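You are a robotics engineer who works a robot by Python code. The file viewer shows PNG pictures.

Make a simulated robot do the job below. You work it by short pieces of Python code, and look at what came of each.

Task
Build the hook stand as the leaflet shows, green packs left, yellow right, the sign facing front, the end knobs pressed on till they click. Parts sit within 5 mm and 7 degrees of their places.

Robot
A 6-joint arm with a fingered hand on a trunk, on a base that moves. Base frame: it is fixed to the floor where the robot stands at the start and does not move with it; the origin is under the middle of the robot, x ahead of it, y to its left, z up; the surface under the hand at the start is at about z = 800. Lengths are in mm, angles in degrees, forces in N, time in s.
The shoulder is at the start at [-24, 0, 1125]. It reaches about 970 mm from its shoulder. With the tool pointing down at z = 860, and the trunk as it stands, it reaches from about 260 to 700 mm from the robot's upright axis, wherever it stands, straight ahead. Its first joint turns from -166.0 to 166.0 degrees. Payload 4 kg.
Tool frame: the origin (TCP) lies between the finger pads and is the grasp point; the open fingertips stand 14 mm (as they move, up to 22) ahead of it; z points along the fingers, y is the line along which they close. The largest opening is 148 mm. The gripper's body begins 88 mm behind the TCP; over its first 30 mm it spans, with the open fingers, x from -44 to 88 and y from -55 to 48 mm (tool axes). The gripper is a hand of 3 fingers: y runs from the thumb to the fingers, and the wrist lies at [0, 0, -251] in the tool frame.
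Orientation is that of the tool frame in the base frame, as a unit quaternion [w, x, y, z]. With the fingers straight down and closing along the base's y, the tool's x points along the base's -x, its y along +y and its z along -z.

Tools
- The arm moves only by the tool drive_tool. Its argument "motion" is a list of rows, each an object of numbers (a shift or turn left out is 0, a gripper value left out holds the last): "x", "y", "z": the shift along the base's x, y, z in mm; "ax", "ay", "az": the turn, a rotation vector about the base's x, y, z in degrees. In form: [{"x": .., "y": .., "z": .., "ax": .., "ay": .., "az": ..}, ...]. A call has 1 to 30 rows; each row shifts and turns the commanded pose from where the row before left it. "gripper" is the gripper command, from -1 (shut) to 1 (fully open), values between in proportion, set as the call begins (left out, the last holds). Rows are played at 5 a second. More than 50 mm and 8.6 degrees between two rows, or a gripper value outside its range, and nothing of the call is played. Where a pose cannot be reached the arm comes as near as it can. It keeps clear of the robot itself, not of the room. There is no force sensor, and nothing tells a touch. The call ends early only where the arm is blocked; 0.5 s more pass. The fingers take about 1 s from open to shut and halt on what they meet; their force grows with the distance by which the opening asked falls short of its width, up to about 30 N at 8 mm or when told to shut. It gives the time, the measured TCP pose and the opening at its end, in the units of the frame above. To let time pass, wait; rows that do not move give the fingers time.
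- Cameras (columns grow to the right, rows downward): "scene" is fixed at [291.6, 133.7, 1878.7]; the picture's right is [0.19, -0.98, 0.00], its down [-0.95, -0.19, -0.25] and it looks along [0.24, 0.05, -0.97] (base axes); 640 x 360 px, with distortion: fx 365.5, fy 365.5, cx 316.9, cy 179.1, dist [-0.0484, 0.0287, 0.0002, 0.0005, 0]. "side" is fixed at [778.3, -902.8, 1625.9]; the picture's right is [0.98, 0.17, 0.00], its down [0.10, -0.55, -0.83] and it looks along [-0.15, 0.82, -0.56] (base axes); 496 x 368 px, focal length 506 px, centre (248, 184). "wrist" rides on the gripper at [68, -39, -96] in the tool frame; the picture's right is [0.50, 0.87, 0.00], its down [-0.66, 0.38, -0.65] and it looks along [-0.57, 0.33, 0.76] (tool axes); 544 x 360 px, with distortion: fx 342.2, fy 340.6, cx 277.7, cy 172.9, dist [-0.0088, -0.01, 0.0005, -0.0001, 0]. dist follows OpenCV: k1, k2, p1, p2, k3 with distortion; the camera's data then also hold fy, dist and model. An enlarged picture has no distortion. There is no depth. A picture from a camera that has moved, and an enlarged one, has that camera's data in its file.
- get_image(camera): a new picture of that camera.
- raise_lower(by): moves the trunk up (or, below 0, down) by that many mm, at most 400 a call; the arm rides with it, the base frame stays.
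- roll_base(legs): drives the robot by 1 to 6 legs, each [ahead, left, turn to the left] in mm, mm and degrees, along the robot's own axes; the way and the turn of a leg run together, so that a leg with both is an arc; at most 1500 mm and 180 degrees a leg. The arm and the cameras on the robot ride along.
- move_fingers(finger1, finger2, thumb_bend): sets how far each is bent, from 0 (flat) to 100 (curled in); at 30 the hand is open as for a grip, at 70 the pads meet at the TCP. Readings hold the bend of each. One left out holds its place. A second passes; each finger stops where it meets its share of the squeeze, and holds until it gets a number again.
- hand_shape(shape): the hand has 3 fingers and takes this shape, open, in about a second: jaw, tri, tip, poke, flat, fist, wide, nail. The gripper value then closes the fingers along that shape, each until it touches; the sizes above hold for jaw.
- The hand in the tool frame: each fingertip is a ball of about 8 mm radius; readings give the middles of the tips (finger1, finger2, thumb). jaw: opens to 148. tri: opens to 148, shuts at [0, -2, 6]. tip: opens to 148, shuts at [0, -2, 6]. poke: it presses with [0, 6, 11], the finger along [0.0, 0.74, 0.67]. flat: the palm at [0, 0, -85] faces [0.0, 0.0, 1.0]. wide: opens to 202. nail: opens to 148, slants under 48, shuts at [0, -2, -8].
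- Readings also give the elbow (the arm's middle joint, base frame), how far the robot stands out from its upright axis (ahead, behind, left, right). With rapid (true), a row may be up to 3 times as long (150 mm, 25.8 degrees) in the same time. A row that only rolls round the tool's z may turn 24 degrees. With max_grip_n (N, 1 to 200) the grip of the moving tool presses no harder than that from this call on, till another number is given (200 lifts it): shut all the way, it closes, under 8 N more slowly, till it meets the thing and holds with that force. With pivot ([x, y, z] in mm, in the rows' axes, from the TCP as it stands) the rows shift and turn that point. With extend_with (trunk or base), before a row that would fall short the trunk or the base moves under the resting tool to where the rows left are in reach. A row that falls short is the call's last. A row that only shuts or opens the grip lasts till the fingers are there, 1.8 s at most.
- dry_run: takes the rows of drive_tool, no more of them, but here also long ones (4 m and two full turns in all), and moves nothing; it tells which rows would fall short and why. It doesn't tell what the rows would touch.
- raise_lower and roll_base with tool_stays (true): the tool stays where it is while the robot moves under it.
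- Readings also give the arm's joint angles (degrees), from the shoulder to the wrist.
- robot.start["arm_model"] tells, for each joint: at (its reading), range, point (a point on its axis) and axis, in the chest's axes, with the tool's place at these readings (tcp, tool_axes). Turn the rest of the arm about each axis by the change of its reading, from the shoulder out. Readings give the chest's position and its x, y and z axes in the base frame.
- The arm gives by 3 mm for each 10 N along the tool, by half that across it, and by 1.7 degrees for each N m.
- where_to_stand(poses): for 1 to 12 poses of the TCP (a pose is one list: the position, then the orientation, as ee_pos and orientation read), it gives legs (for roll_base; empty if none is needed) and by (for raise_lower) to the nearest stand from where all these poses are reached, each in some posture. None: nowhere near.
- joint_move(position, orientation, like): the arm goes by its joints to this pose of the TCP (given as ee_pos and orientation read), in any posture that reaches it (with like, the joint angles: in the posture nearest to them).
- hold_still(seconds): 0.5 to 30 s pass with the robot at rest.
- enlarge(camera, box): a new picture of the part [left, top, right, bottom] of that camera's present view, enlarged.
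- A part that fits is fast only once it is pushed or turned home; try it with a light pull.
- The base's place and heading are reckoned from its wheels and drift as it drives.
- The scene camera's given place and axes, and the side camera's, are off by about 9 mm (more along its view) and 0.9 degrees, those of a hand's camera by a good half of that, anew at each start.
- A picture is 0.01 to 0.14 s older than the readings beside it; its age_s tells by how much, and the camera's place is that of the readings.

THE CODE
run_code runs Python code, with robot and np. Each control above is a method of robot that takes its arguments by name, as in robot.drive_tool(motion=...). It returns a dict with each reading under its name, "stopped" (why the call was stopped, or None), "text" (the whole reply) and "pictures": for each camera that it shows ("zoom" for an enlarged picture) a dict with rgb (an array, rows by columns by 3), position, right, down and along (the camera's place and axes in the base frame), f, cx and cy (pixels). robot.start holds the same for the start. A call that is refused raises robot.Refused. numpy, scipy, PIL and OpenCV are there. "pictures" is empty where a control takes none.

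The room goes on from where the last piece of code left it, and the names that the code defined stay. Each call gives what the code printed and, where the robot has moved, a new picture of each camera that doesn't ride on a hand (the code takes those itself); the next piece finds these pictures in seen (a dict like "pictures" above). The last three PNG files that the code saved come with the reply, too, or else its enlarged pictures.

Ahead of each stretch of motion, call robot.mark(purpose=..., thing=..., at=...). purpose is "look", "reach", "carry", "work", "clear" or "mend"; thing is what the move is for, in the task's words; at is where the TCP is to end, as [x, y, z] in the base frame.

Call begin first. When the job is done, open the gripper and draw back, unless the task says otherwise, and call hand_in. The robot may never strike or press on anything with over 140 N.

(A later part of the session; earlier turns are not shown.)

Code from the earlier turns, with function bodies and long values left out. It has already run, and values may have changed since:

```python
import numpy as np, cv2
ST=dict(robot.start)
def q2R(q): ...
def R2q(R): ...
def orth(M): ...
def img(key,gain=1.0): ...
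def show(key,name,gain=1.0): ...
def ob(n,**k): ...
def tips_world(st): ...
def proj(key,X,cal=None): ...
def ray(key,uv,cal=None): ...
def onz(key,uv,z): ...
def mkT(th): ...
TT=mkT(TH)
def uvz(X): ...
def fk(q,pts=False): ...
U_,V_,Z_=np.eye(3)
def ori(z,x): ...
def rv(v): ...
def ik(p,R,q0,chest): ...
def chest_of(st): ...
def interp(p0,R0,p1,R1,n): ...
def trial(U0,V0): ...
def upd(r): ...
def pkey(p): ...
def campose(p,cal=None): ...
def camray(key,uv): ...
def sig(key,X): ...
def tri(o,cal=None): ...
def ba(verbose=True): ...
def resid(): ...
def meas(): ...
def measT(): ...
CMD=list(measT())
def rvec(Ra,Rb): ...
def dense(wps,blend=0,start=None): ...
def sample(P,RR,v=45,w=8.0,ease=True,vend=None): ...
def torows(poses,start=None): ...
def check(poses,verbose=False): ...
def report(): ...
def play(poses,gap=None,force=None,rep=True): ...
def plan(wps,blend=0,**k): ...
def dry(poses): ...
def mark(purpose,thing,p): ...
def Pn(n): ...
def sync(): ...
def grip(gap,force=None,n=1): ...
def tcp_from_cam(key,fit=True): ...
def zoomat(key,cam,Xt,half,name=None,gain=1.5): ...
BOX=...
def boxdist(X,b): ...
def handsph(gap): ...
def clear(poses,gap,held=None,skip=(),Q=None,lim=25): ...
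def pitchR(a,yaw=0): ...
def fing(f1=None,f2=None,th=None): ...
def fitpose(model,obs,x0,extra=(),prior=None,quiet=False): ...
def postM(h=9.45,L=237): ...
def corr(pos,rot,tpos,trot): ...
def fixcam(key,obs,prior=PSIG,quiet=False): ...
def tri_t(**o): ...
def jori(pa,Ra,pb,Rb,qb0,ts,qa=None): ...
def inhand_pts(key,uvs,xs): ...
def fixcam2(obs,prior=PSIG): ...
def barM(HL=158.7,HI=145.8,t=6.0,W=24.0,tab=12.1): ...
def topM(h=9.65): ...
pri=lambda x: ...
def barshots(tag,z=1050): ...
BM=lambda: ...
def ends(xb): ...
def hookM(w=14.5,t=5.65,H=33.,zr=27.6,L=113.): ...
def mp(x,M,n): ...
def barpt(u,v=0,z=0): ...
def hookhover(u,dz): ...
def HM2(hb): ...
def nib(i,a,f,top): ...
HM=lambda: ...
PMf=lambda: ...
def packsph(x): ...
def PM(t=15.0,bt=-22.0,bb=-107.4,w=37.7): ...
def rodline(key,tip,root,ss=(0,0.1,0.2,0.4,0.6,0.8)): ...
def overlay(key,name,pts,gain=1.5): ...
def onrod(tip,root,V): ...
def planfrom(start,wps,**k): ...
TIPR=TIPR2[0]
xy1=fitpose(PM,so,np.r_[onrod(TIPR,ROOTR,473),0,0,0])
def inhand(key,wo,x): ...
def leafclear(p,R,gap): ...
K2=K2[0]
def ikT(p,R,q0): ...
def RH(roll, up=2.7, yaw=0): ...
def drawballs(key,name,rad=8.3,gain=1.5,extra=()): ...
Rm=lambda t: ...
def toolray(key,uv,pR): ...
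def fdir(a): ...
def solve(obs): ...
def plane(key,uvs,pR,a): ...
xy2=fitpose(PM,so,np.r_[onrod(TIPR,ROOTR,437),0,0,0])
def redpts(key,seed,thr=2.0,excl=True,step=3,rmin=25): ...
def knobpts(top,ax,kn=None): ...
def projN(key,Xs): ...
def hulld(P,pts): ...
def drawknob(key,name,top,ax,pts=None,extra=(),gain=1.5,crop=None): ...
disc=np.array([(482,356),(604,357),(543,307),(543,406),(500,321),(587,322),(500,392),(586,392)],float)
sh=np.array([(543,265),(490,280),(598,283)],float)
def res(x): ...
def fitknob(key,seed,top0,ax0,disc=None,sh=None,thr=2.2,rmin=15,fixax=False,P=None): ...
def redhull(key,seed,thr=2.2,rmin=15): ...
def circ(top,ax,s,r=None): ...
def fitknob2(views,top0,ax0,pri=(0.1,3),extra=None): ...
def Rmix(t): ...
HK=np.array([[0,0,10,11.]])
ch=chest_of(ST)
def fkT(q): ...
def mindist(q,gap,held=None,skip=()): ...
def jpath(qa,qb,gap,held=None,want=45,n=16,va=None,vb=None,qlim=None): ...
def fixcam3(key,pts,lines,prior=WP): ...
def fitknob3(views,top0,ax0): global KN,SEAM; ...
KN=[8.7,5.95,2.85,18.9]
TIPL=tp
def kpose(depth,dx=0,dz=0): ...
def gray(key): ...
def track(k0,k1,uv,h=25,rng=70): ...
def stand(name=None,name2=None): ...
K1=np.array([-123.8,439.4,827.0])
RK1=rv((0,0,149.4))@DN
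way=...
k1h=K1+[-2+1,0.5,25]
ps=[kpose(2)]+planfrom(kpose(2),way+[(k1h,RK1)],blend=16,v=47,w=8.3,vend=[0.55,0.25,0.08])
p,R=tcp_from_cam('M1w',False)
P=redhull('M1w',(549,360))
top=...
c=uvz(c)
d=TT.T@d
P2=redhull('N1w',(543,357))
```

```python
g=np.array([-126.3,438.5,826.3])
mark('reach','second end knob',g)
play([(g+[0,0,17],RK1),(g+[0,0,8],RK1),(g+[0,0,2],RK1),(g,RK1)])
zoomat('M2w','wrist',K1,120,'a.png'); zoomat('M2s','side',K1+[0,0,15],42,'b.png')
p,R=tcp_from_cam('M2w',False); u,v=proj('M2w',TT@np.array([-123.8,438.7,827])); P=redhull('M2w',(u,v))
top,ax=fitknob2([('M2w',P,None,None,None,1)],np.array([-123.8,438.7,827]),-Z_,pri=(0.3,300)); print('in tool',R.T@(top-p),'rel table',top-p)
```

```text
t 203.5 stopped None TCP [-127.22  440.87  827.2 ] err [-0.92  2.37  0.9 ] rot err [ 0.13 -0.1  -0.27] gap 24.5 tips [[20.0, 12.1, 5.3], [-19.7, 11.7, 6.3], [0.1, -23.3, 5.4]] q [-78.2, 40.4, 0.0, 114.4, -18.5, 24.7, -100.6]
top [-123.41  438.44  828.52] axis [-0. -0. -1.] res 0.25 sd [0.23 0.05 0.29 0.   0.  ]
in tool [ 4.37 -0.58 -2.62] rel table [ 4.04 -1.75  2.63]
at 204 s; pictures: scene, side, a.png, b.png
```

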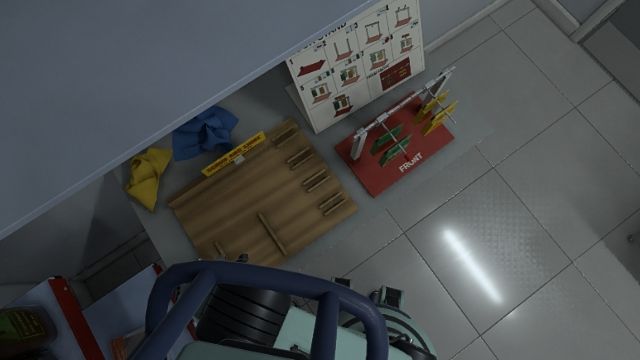

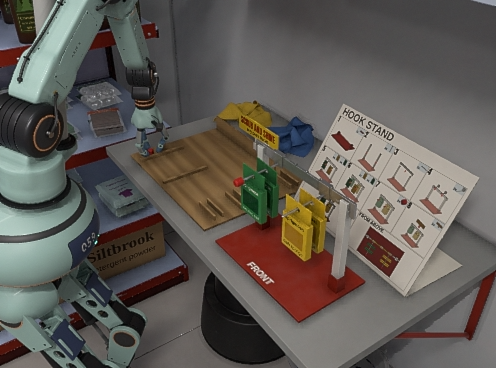

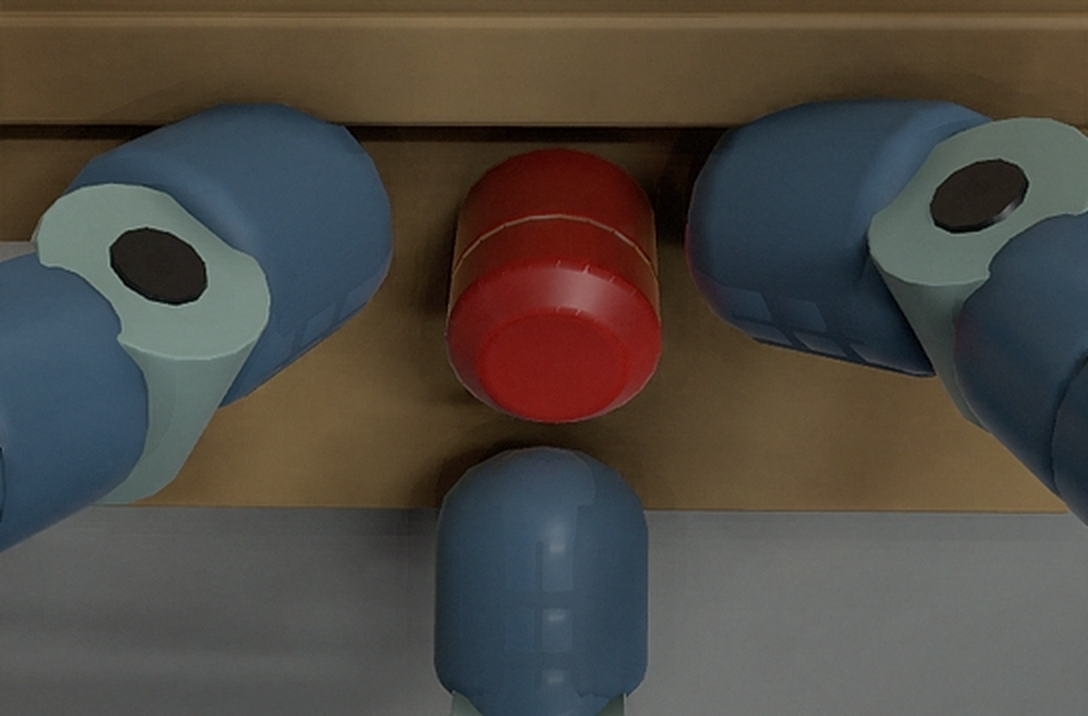

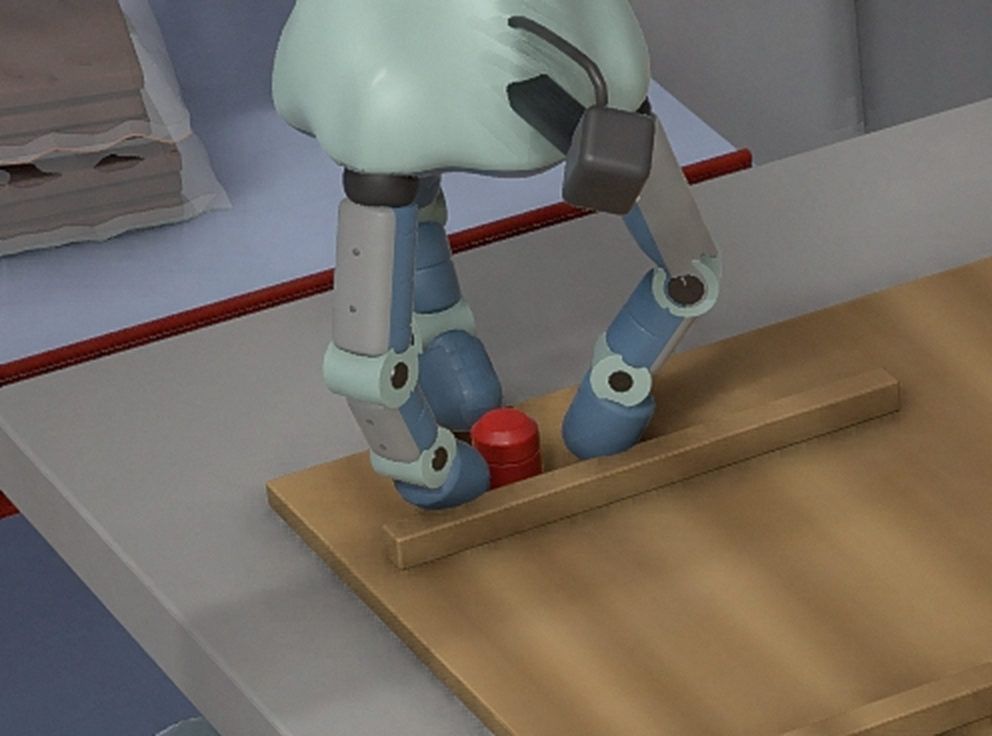

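```python
g=CMD[0]+[0.8,-1.6,0.2]
play([(g,RK1)])
fing(67.3,68.2,67.3)
mark('carry','second end knob',TIPR+[0,-30,0])
play([(g+[0,0,z],RK1) for z in (0.5,3,8,16,26,30)])
zoomat('M4w','wrist',K1+[0,0,30],120,'a.png')
zoomat('TRs','side',TIPR+[0,40,0],42,'b.png'); zoomat('TRc','scene',TIPR+[0,50,0],54,'c.png',gain=2)
```

```text
t 204.0 stopped None TCP [-126.08  438.36  826.2 ] err [-0.58  1.46 -0.3 ] rot err [ 0.13 -0.1  -0.27] gap 24.5 tips [[20.0, 12.1, 5.3], [-19.7, 11.7, 6.3], [0.2, -22.3, 6.4]] q [-78.2, 40.2, 0.0, 114.9, -18.7, 24.4, -100.4]
t 205.3 stopped None TCP [-126.01  438.43  826.3 ] err [-0.51  1.53 -0.2 ] rot err [ 0.13 -0.1  -0.11] gap 10.2 tips [[13.2, 6.0, 6.8], [-12.4, 6.0, 6.8], [0.5, -15.2, 7.1]] q [-78.2, 40.2, 0.0, 114.9, -18.7, 24.4, -100.4]
bend [66.0, 66.0, 67.0]
t 206.8 stopped None TCP [-125.52  438.21  857.1 ] err [-0.02  1.31  0.6 ] rot err [ 0.13 -0.1  -0.11] gap 10.2 tips [[12.4, 6.9, 7.1], [-12.4, 6.0, 6.8], [0.4, -14.5, 6.2]] q [-78.6, 36.3, 0.0, 115.3, -16.5, 27.8, -102.5]
at 207 s; pictures: scene, side, a.png, b.png, c.png
```

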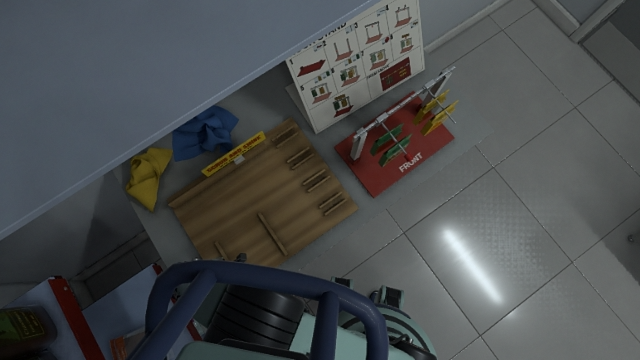

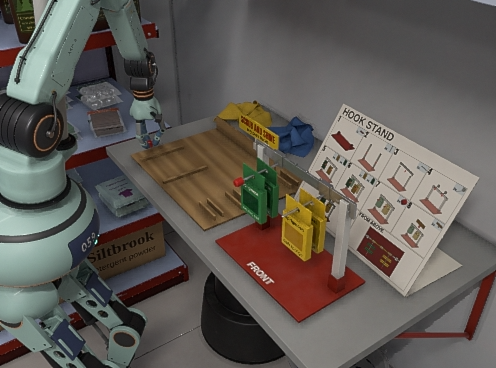

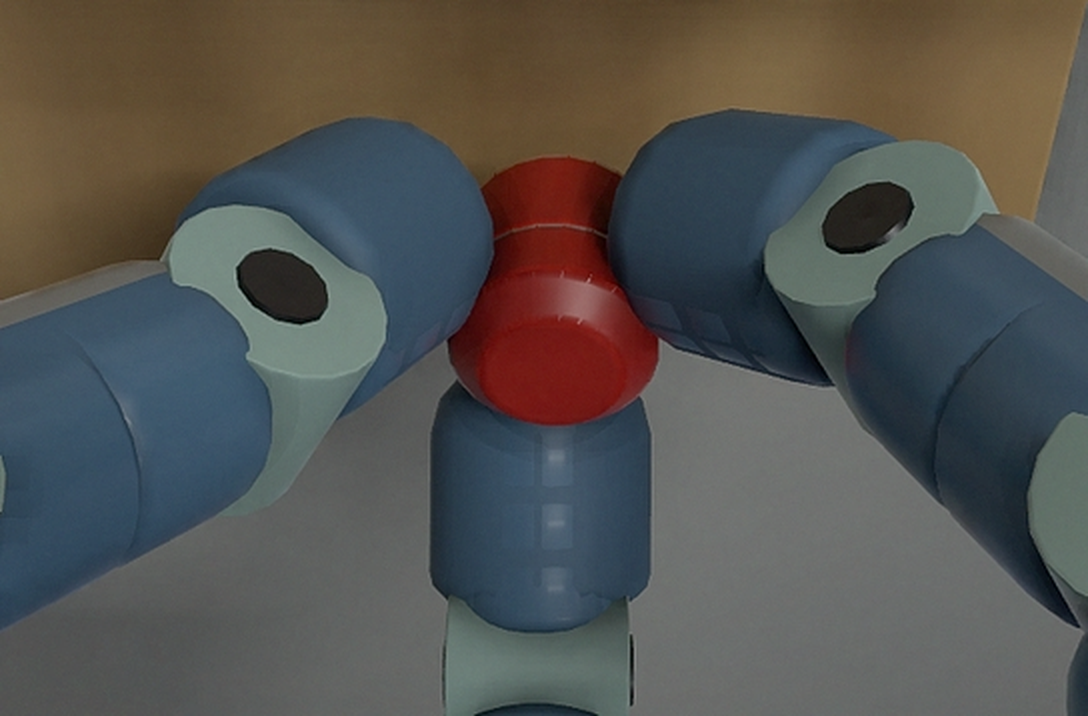

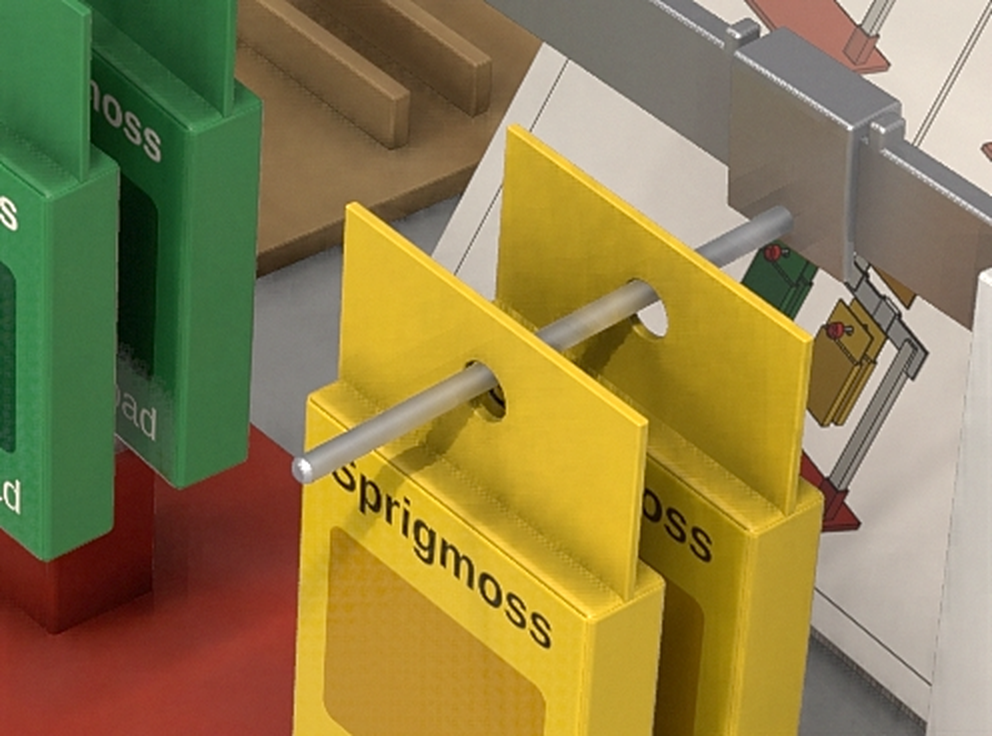

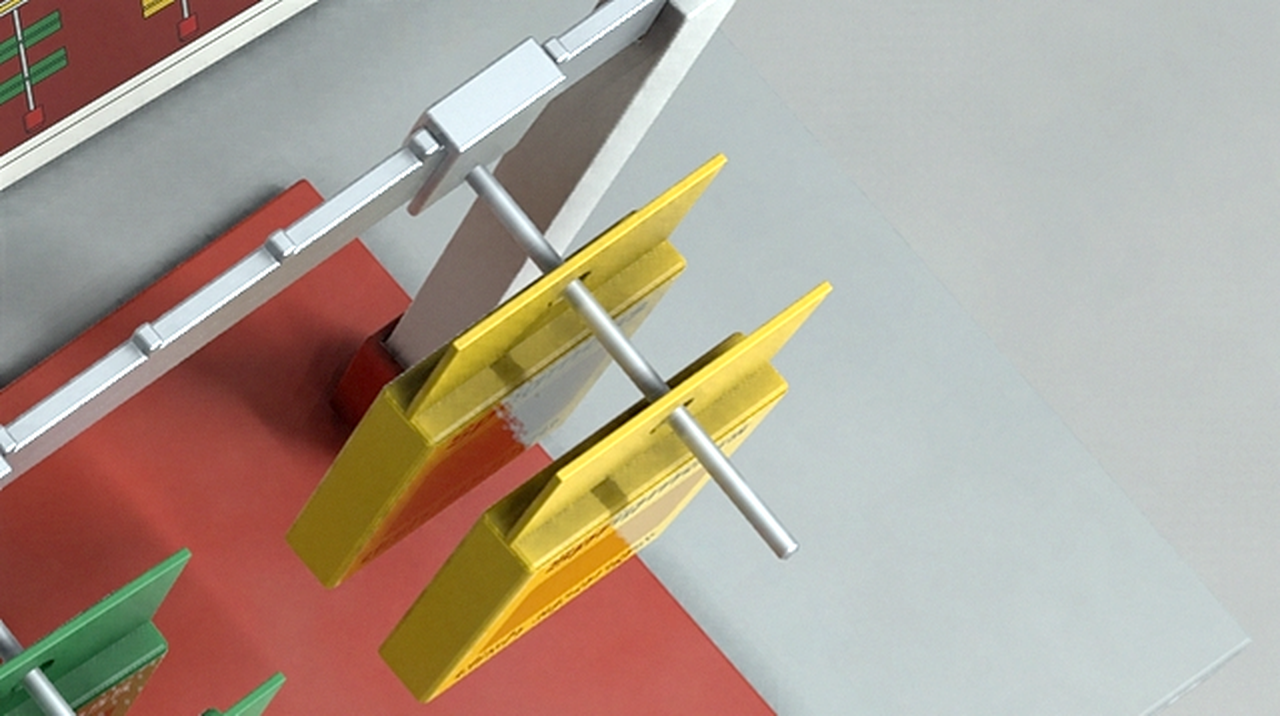

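```python
TIPR,e=tri_t(TRs=(302,468),TRc=(789,550)); ROOTR,e2=tri_t(TRs=(786,218),TRc=(474,173)); print(TIPR,e,ROOTR,e2)
rodR=(ROOTR-TIPR)/np.linalg.norm(ROOTR-TIPR); print(rodR.round(3).tolist())
p,R=tcp_from_cam('M4w',False); P=redhull('M4w',(553,368))
top,ax=fitknob2([('M4w',P,[(480,368),(627,369),(553,316),(500,331),(606,332)],[(553,276),(500,287),(610,290)],[(553,226),(505,233),(600,232)],1)],p+R@np.array([0.5,0,0]),R[:,2])
KT=R.T@(top-p); KA=R.T@ax; print(KT,KA.round(3).tolist())
KT=np.array([0.3,-0.2,-0.5])
RR_=rv((np.degrees(rodR[2])-0.3,0,-np.degrees(rodR[0])))@rv((0,-120,0))@ori(V_,U_)
pr=TIPR-rodR*(8+18.9)-RR_@KT+[3.3,0.8,1.0]; pb=pr-rodR*18+[-4,0,0]; print(pr)
pa=CMD[0]+[3,0,22]
qa=ik(TT@pa,TT@RK1,np.array(ST['joint angles']),ch)[0]; qb=ik(TT@pb,TT@RR_,np.array([35,46,0,108,100,95,-100.]),ch)[0]; print(qa,qb)
BOX['knobL']=((425.5,383,1013),(444,404,1033)); BOX['rodR']=((581.5,395,1020),(587.5,504,1032))
way=jpath(qa,qb,12,HK,va=np.array([0.7,0,0.7]),vb=np.array([0.8,0.6,0]),qlim=lambda Q:np.maximum(27-Q[:,1],0)*np.clip((-Q[:,0]-45)/15,0,1)*2)
ps=plan(way+[(pr,RR_)],blend=16,v=47,w=8.3,vend=[0.45,0.2,0.07])
Q=check(ps,verbose=True); clear(ps,12,held=HK,Q=Q,lim=45); dry(ps)
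zoomat('G0s','side',(90,700,885),42,'a.png'); zoomat('G0c','scene',(90,700,885),54,'b.png',gain=2)
```

```text
[ 584.71  395.14 1023.09] [0.12 0.24] [ 584.08  502.11 1029.72] [0.45 0.8 ]
[-0.006, 0.998, 0.062]
top [-125.8   438.62  856.45] axis [ 0.02 -0.01 -1.  ] res 0.49 sd [0.32 0.08 0.34 0.01 0.01]
[ 0.02  0.94 -0.47] [0.02, 0.002, 1.0]
[ 588.49  369.6  1022.3 ]
[ -78.72   33.19    0.    116.05  -14.97   30.11 -104.27] [  37.37   47.13    0.    107.36   98.31   95.36 -100.09]
min clear 41.0
[-120.  437.  876.] [ -78.   33.  116.  -14.   30. -104.] 0.0 [  17.  287. 1409. -119.  439. 1127.]
[-93. 436. 885.] [ -74.   31.  117.   -8.   32. -107.] 0.0 [  39.  287. 1415.  -85.  452. 1135.]
[-69. 434. 891.] [ -69.   30.  118.   -1.   34. -110.] 0.0 [  59.  287. 1420.  -50.  462. 1140.]
[-46. 431. 898.] [ -64.   28.  119.    5.   35. -113.] 0.0 [  80.  286. 1424.  -14.  469. 1143.]
[-23. 426. 904.] [ -59.   26.  121.   11.   37. -116.] 0.0 [ 100.  283. 1428.   25.  472. 1146.]
[  0. 421. 910.] [ -54.   25.  122.   17.   39. -119.] 0.0 [ 121.  278. 1431.   67.  471. 1147.]
[ 24. 415. 916.] [ -48.   24.  124.   22.   41. -121.] 0.0 [ 141.  273. 1434.  109.  466. 1146.]
[ 49. 409. 921.] [ -42.   23.  125.   27.   43. -124.] 0.0 [ 161.  267. 1436.  152.  456. 1144.]
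[ 74. 401. 926.] [ -35.   22.  127.   31.   46. -127.] 0.0 [ 180.  260. 1437.  196.  442. 1141.]
[100. 393. 930.] [ -28.   22.  128.   35.   48. -129.] 0.0 [ 200.  252. 1437.  238.  424. 1137.]
[125. 385. 935.] [ -21.   21.  129.   38.   51. -131.] 0.0 [ 219.  244. 1436.  279.  402. 1133.]
[151. 377. 939.] [ -14.   22.  129.   41.   54. -133.] 0.0 [ 238.  235. 1434.  317.  377. 1127.]
[177. 369. 944.] [  -7.   22.  130.   44.   58. -134.] 0.0 [ 258.  225. 1431.  353.  349. 1121.]
[203. 361. 949.] [  -0.   23.  129.   46.   61. -135.] 0.0 [ 277.  214. 1427.  387.  319. 1115.]
[230. 354. 954.] [   6.   25.  129.   48.   65. -136.] 0.0 [ 296.  202. 1422.  417.  289. 1108.]
[258. 347. 960.] [  12.   26.  128.   50.   68. -135.] 0.0 [ 315.  189. 1416.  445.  257. 1101.]
[286. 340. 965.] [  18.   28.  126.   52.   72. -134.] 0.0 [ 333.  175. 1409.  469.  226. 1093.]
[315. 334. 970.] [  23.   30.  125.   54.   75. -133.] 0.0 [ 350.  161. 1401.  490.  195. 1085.]
[345. 329. 976.] [  28.   32.  123.   57.   79. -131.] 0.0 [ 365.  147. 1392.  509.  167. 1076.]
[376. 325. 981.] [  31.   35.  121.   60.   82. -128.] 0.0 [ 379.  134. 1383.  525.  143. 1067.]
[408. 324. 986.] [  34.   37.  119.   64.   85. -125.] 0.0 [ 391.  122. 1373.  538.  123. 1058.]
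[440. 326. 992.] [  36.   39.  116.   69.   88. -121.] 0.0 [ 401.  114. 1363.  550.  108. 1049.]
[472. 330. 998.] [  38.   41.  114.   75.   90. -117.] 0.0 [ 410.  108. 1353.  560.   98. 1039.]
[ 505.  336. 1004.] [  38.   43.  112.   81.   92. -112.] 0.0 [ 418.  106. 1343.  569.   95. 1030.]
[ 538.  343. 1011.] [  38.   45.  110.   88.   93. -108.] 0.0 [ 425.  106. 1333.  576.   95. 1021.]
[ 570.  349. 1018.] [  38.   46.  108.   95.   95. -102.] 0.0 [ 431.  108. 1324.  583.   99. 1011.]
[ 585.  358. 1021.] [  37.   47.  107.   99.   95. -100.] 0.0 [ 433.  113. 1319.  587.  107. 1008.]
[ 588.  366. 1022.] [ 36.  47. 106. 100.  94. -99.] 0.0 [ 432.  118. 1318.  589.  116. 1008.]
[ 588.  370. 1022.] [ 35.  47. 106. 100.  94. -99.] 0.0 [ 432.  120. 1318.  590.  119. 1008.]
rows 29 ik err 0.0 end q [ 35.  47.   0. 106. 100.  94. -99.] max dq [7. 3. 0. 2. 7. 4. 5.] min|q6| 30.0
clearance (mm,row) {('hand', 'stick'): (44, 0), ('held', 'stick'): (40, 0), ('hand', 'knobL'): (43, 13), ('held', 'knobL'): (42, 22), ('hand', 'rodR'): (11, 28), ('held', 'rodR'): (4, 28), ('held', 'Y2'): (37, 28), ('hand', 'Y2'): (43, 28)}
every row is in reach
fingertips at the last pose, as now bent (base frame): [[686.0, -133.0, 1038.0], [694.0, -139.0, 1015.0], [677.0, -123.0, 1016.0]]
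at 207 s; pictures: scene, side, a.png, b.png
```

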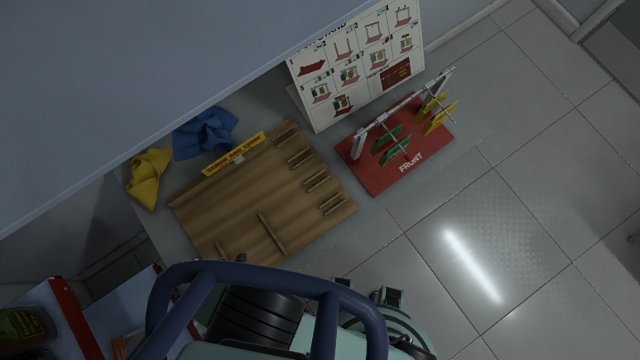

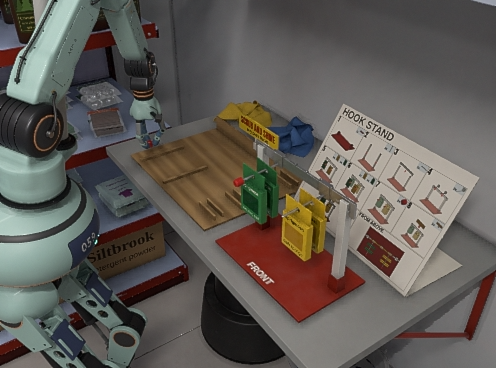

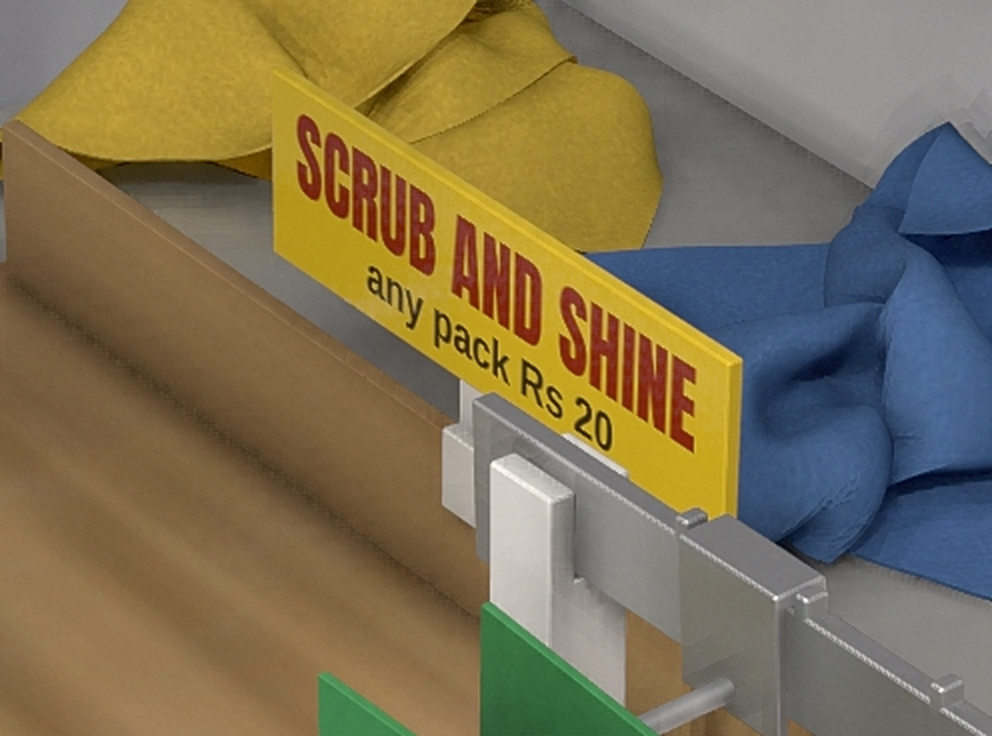

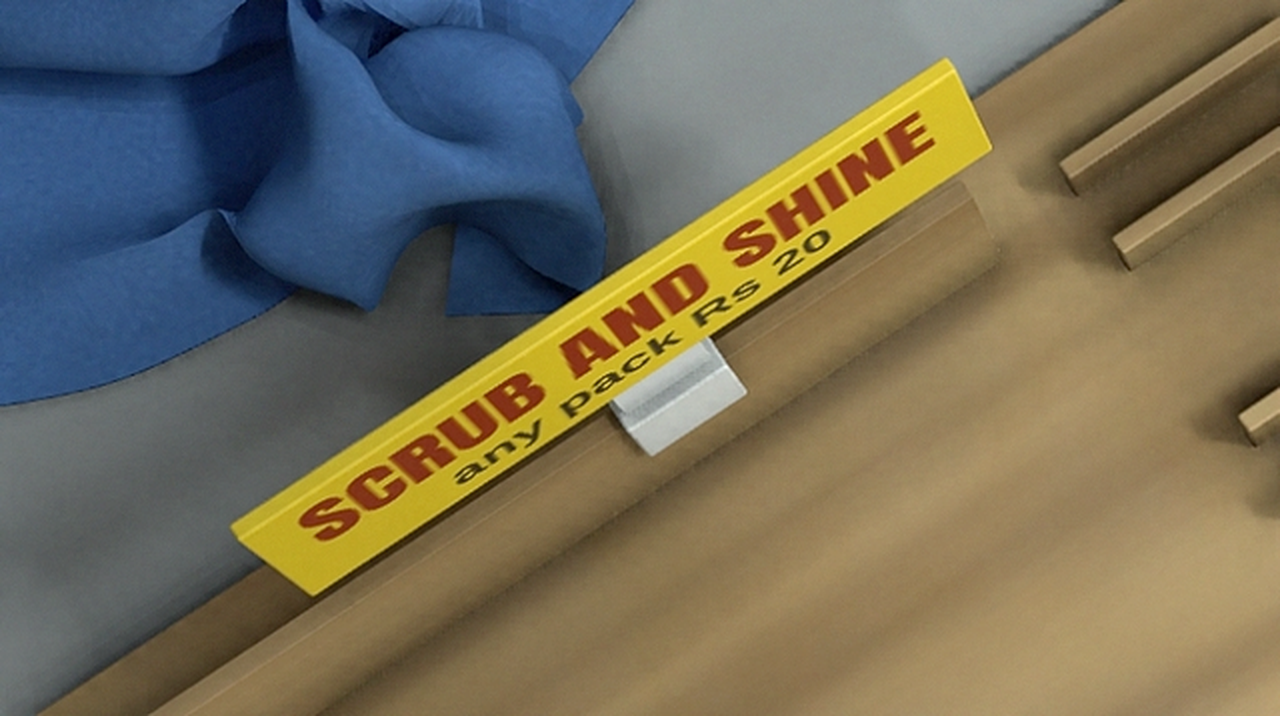

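```python
mark('carry','second end knob',pr); play(ps)
zoomat('M5w','wrist',TIPR+[0,-10,0],110,'a.png')
zoomat('M5s','side',TIPR+[0,-6,0],42,'b.png')
zoomat('M5c','scene',TIPR+[0,-6,0],45,'c.png',gain=2)
```

```text
t 212.9 stopped None TCP [ 587.97  372.53 1023.3 ] err [-0.52  2.93  1.  ] rot err [0.   0.04 0.16] gap 10.7 tips [[12.4, 6.9, 7.1], [-12.4, 6.0, 6.8], [0.4, -14.5, 6.2]] q [35.0, 47.1, 0.0, 106.3, 100.4, 94.2, -99.2]
at 213 s; pictures: scene, side, a.png, b.png, c.png
```

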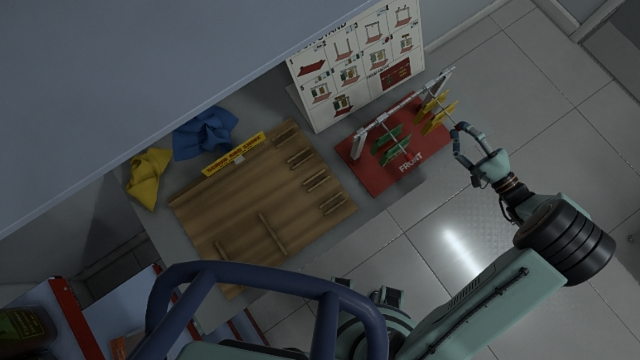

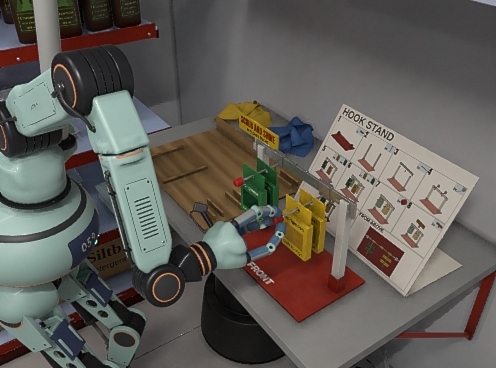

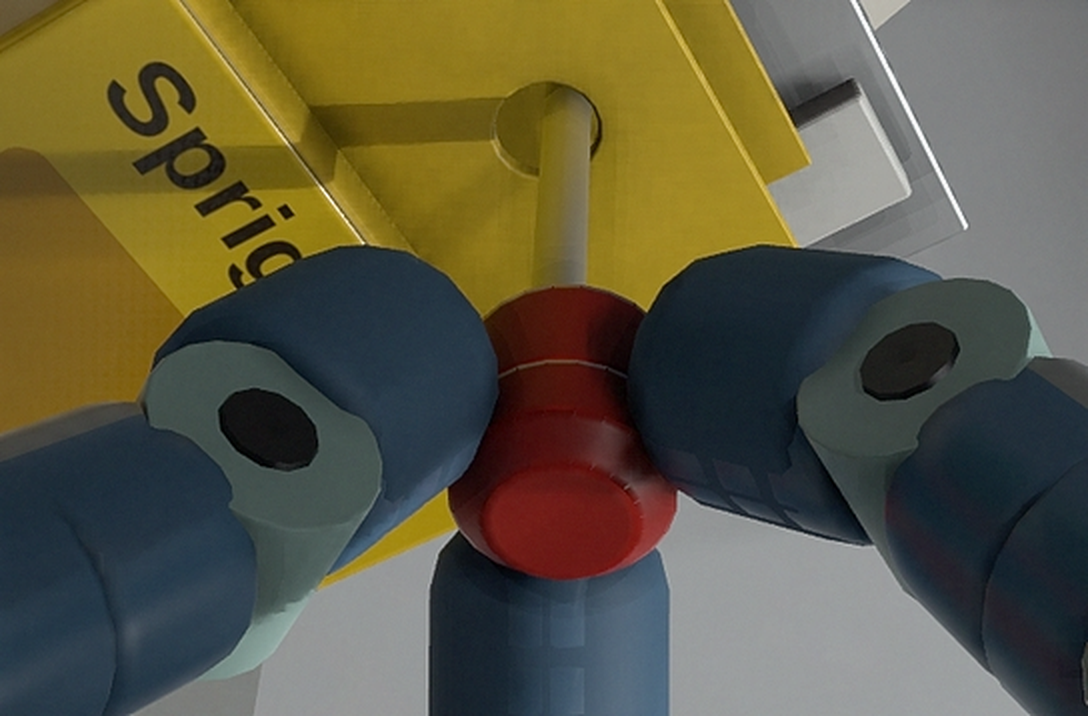

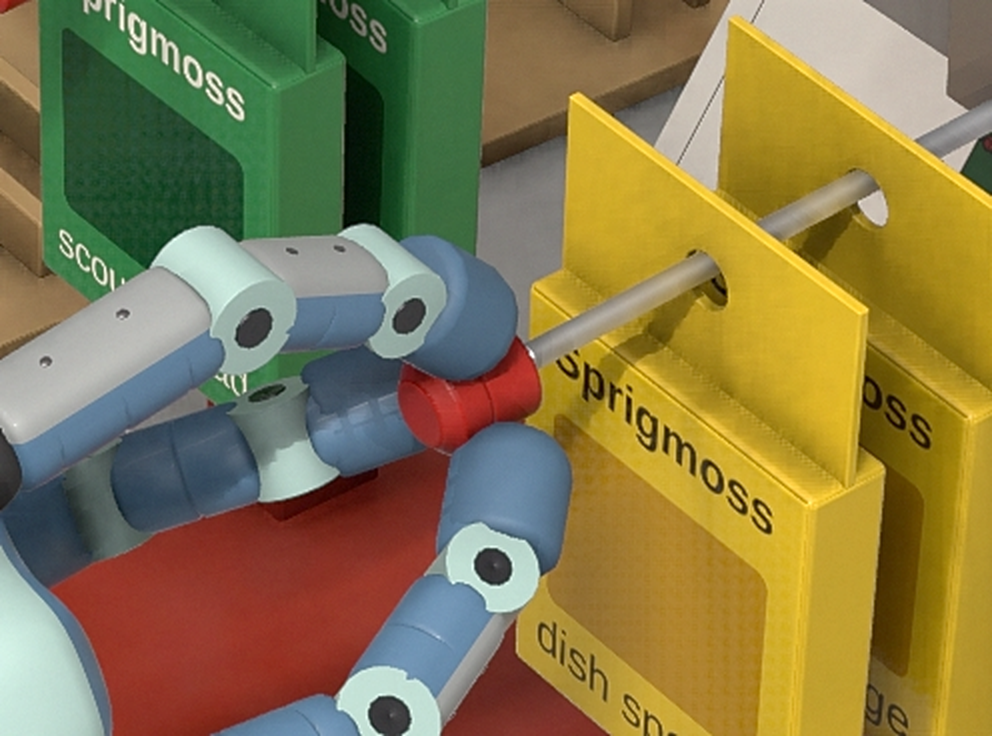

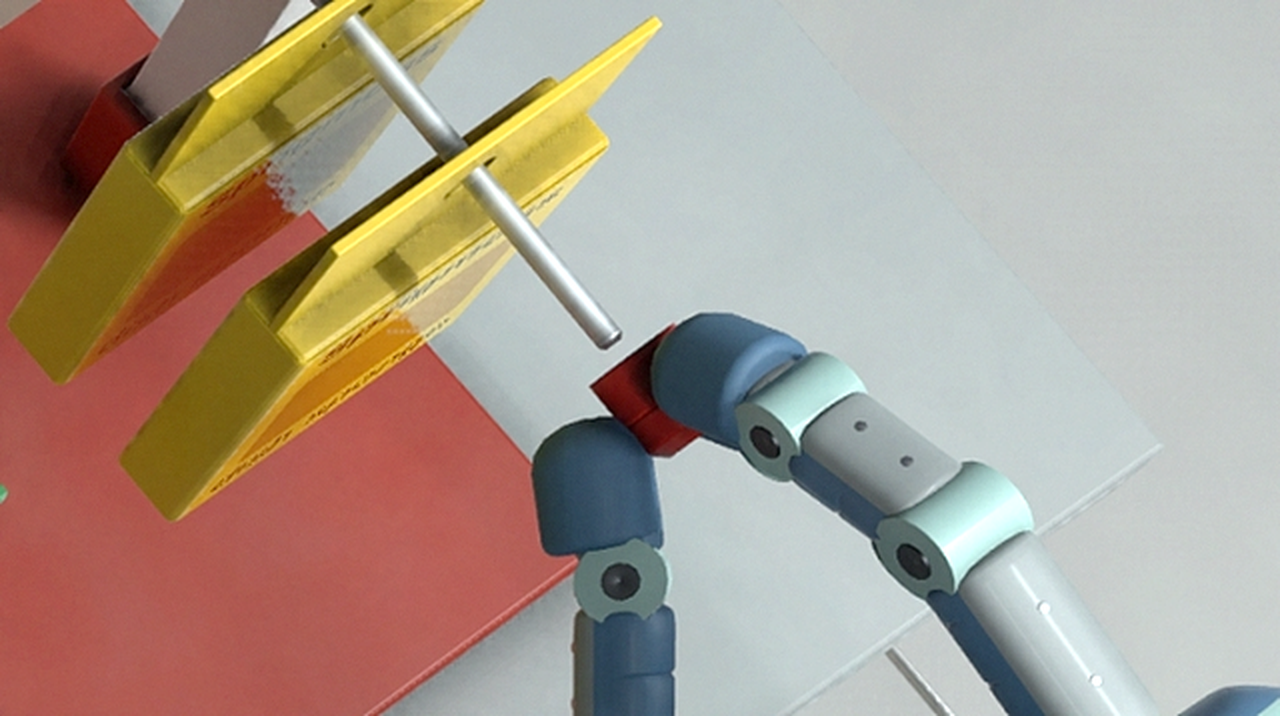

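```python
xy1b=xy1.copy(); xy1b[:3]+=[0,-2.3,-0.5]; xy2b=xy2.copy(); xy2b[:3]+=[0,-2.3,-0.9]
t=fixcam3('M5w',[(mp(xy2b,PM(),'hf'),(546,129),0.5),(mp(xy1b,PM(),'TR'),(809,163),0.7)],[(TIPR,ROOTR,(565,120),0.15),(TIPR,ROOTR,(559,278),0.1)])
Pw=redhull('M5w',(562,520),thr=1.9,rmin=12)
Vw=('M5w',Pw,[(482,519),(642,521),(562,463),(505,480),(618,481),(562,577)],[(558,410),(505,422),(612,424)],[(556,360),(505,373),(615,370)],1)
Vs=('M5s',[(399,400),(410,427),(440,449),(541,385),(537,366),(524,343),(539,405)],[(400,400),(411,385),(429,396),(441,424),(432,442)],None,[(483,384),(491,400),(495,418)],1.5)
Vc=('M5c',[(589,387),(600,401),(631,356),(673,323),(654,456),(676,456),(690,444)],None,None,None,1.5)
p,R=tcp_from_cam('M5w')
top,ax=fitknob2([Vw,Vs,Vc],p+R@KT,R[:,2]); print('in tool',R.T@(top-p),(R.T@ax).round(3).tolist(),ax.round(3).tolist())
mouth=top+ax*KN[3]; print('mouth',mouth,'rod there',onrod(TIPR,ROOTR,mouth[1]),proj('M5c',TT@TIPR))
rp=[TIPR+(ROOTR-TIPR)*s for s in np.linspace(-0.3,0.36,23)]
drawknob('M5w','a.png',top,ax,Pw,extra=rp,crop=300); drawknob('M5s','b.png',top,ax,None,extra=rp,crop=150); drawknob('M5c','c.png',top,ax,None,extra=rp,crop=200,gain=2)
```

```text
camfix [-1.68 -3.13 -1.41  0.19  0.21  0.06] [ 0.1  0.4  0.9 -0.4  1.1 -0.6 -0.3  0.5]
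TCP fit [ 585.12  372.14 1021.95] fit-CMD [-3.38  2.54 -0.35]
top [ 585.89  371.92 1022.29] axis [-0.02  1.    0.08] res 0.94 sd [0.05 0.07 0.07 0.01 0.01]
in tool [-0.08  0.84 -0.2 ] [0.025, 0.0, 1.0] [-0.022, 0.996, 0.083]
mouth [ 585.47  390.75 1023.86] rod there [ 584.74  390.75 1022.82] [610.57 336.38]
at 213 s; pictures: a.png, b.png, c.png
```

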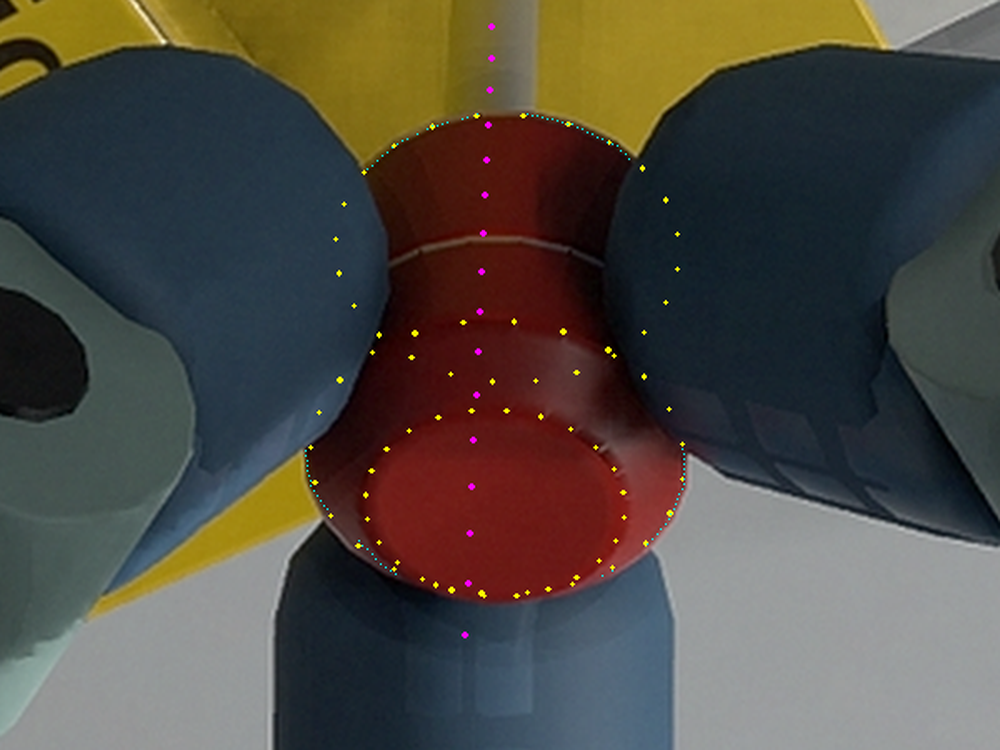

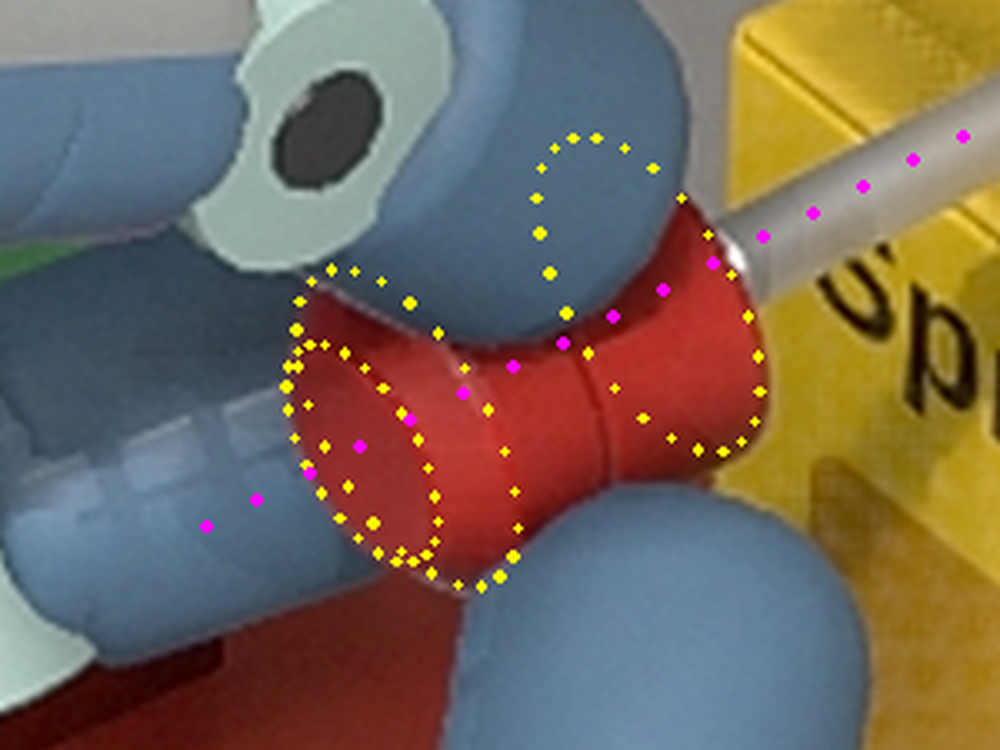

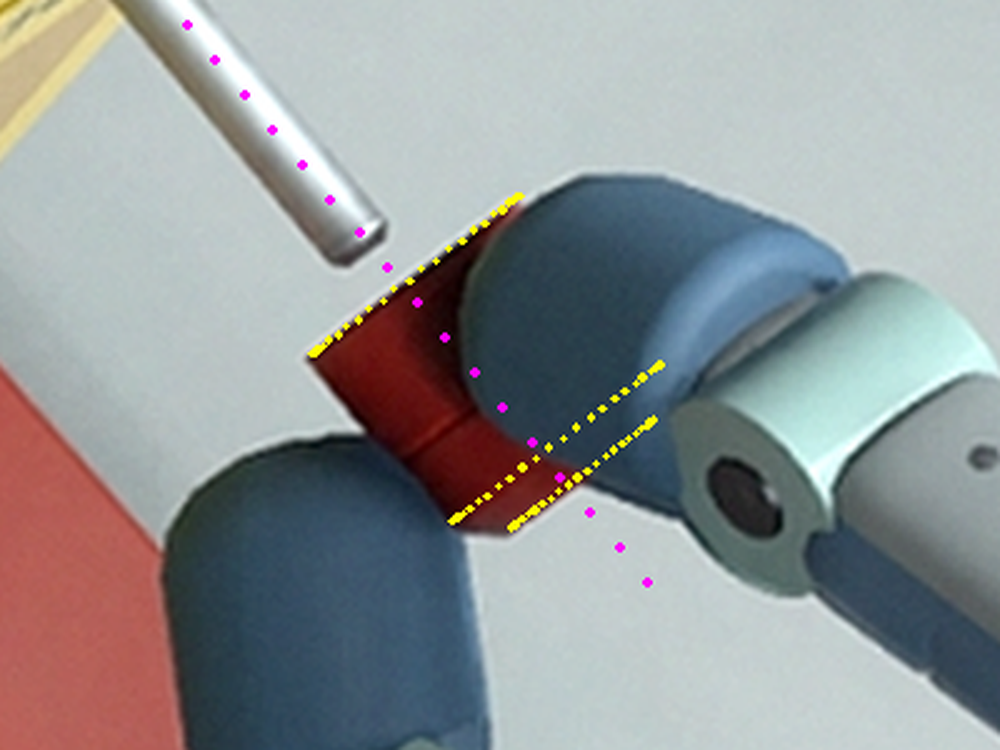

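```python
mouth=np.array([585.4,390.75,1023.4]); dR=rv((-0.9,0,-0.4)); RR2=dR@CMD[1]
p=measT()[0]; OFFK=CMD[0]-p+dR@(p-mouth)
def kpose(depth,dx=0,dz=0): return (TIPR+rodR*depth+OFFK+[dx,0,dz],RR2)
mark('work','second end knob',kpose(10)[0])
play([kpose(-3),kpose(-1.8)])
zoomat('M6w','wrist',TIPR+[0,-6,0],100,'a.png')
zoomat('M6s','side',TIPR+[0,-6,0],42,'b.png')
zoomat('M6c','scene',TIPR+[0,-6,0],45,'c.png',gain=2)
print(track('M5c','M6c',(600,390),h=16,rng=50),track('M5s','M6s',(425,410),h=22,rng=50))
```

```text
t 213.6 stopped None TCP [ 585.45  373.58 1021.6 ] err [-2.24  1.41 -0.56] rot err [-0.31  0.08  0.05] gap 10.7 tips [[12.4, 6.9, 7.1], [-12.4, 6.0, 6.8], [0.4, -14.5, 6.2]] q [34.8, 46.2, 0.0, 107.2, 100.7, 92.8, -99.1]
(array([-13.62,  -5.07]), np.float32(0.9934508)) (array([ 5.84, -5.86]), np.float32(0.9718838))
at 214 s; pictures: scene, side, a.png, b.png, c.png
```

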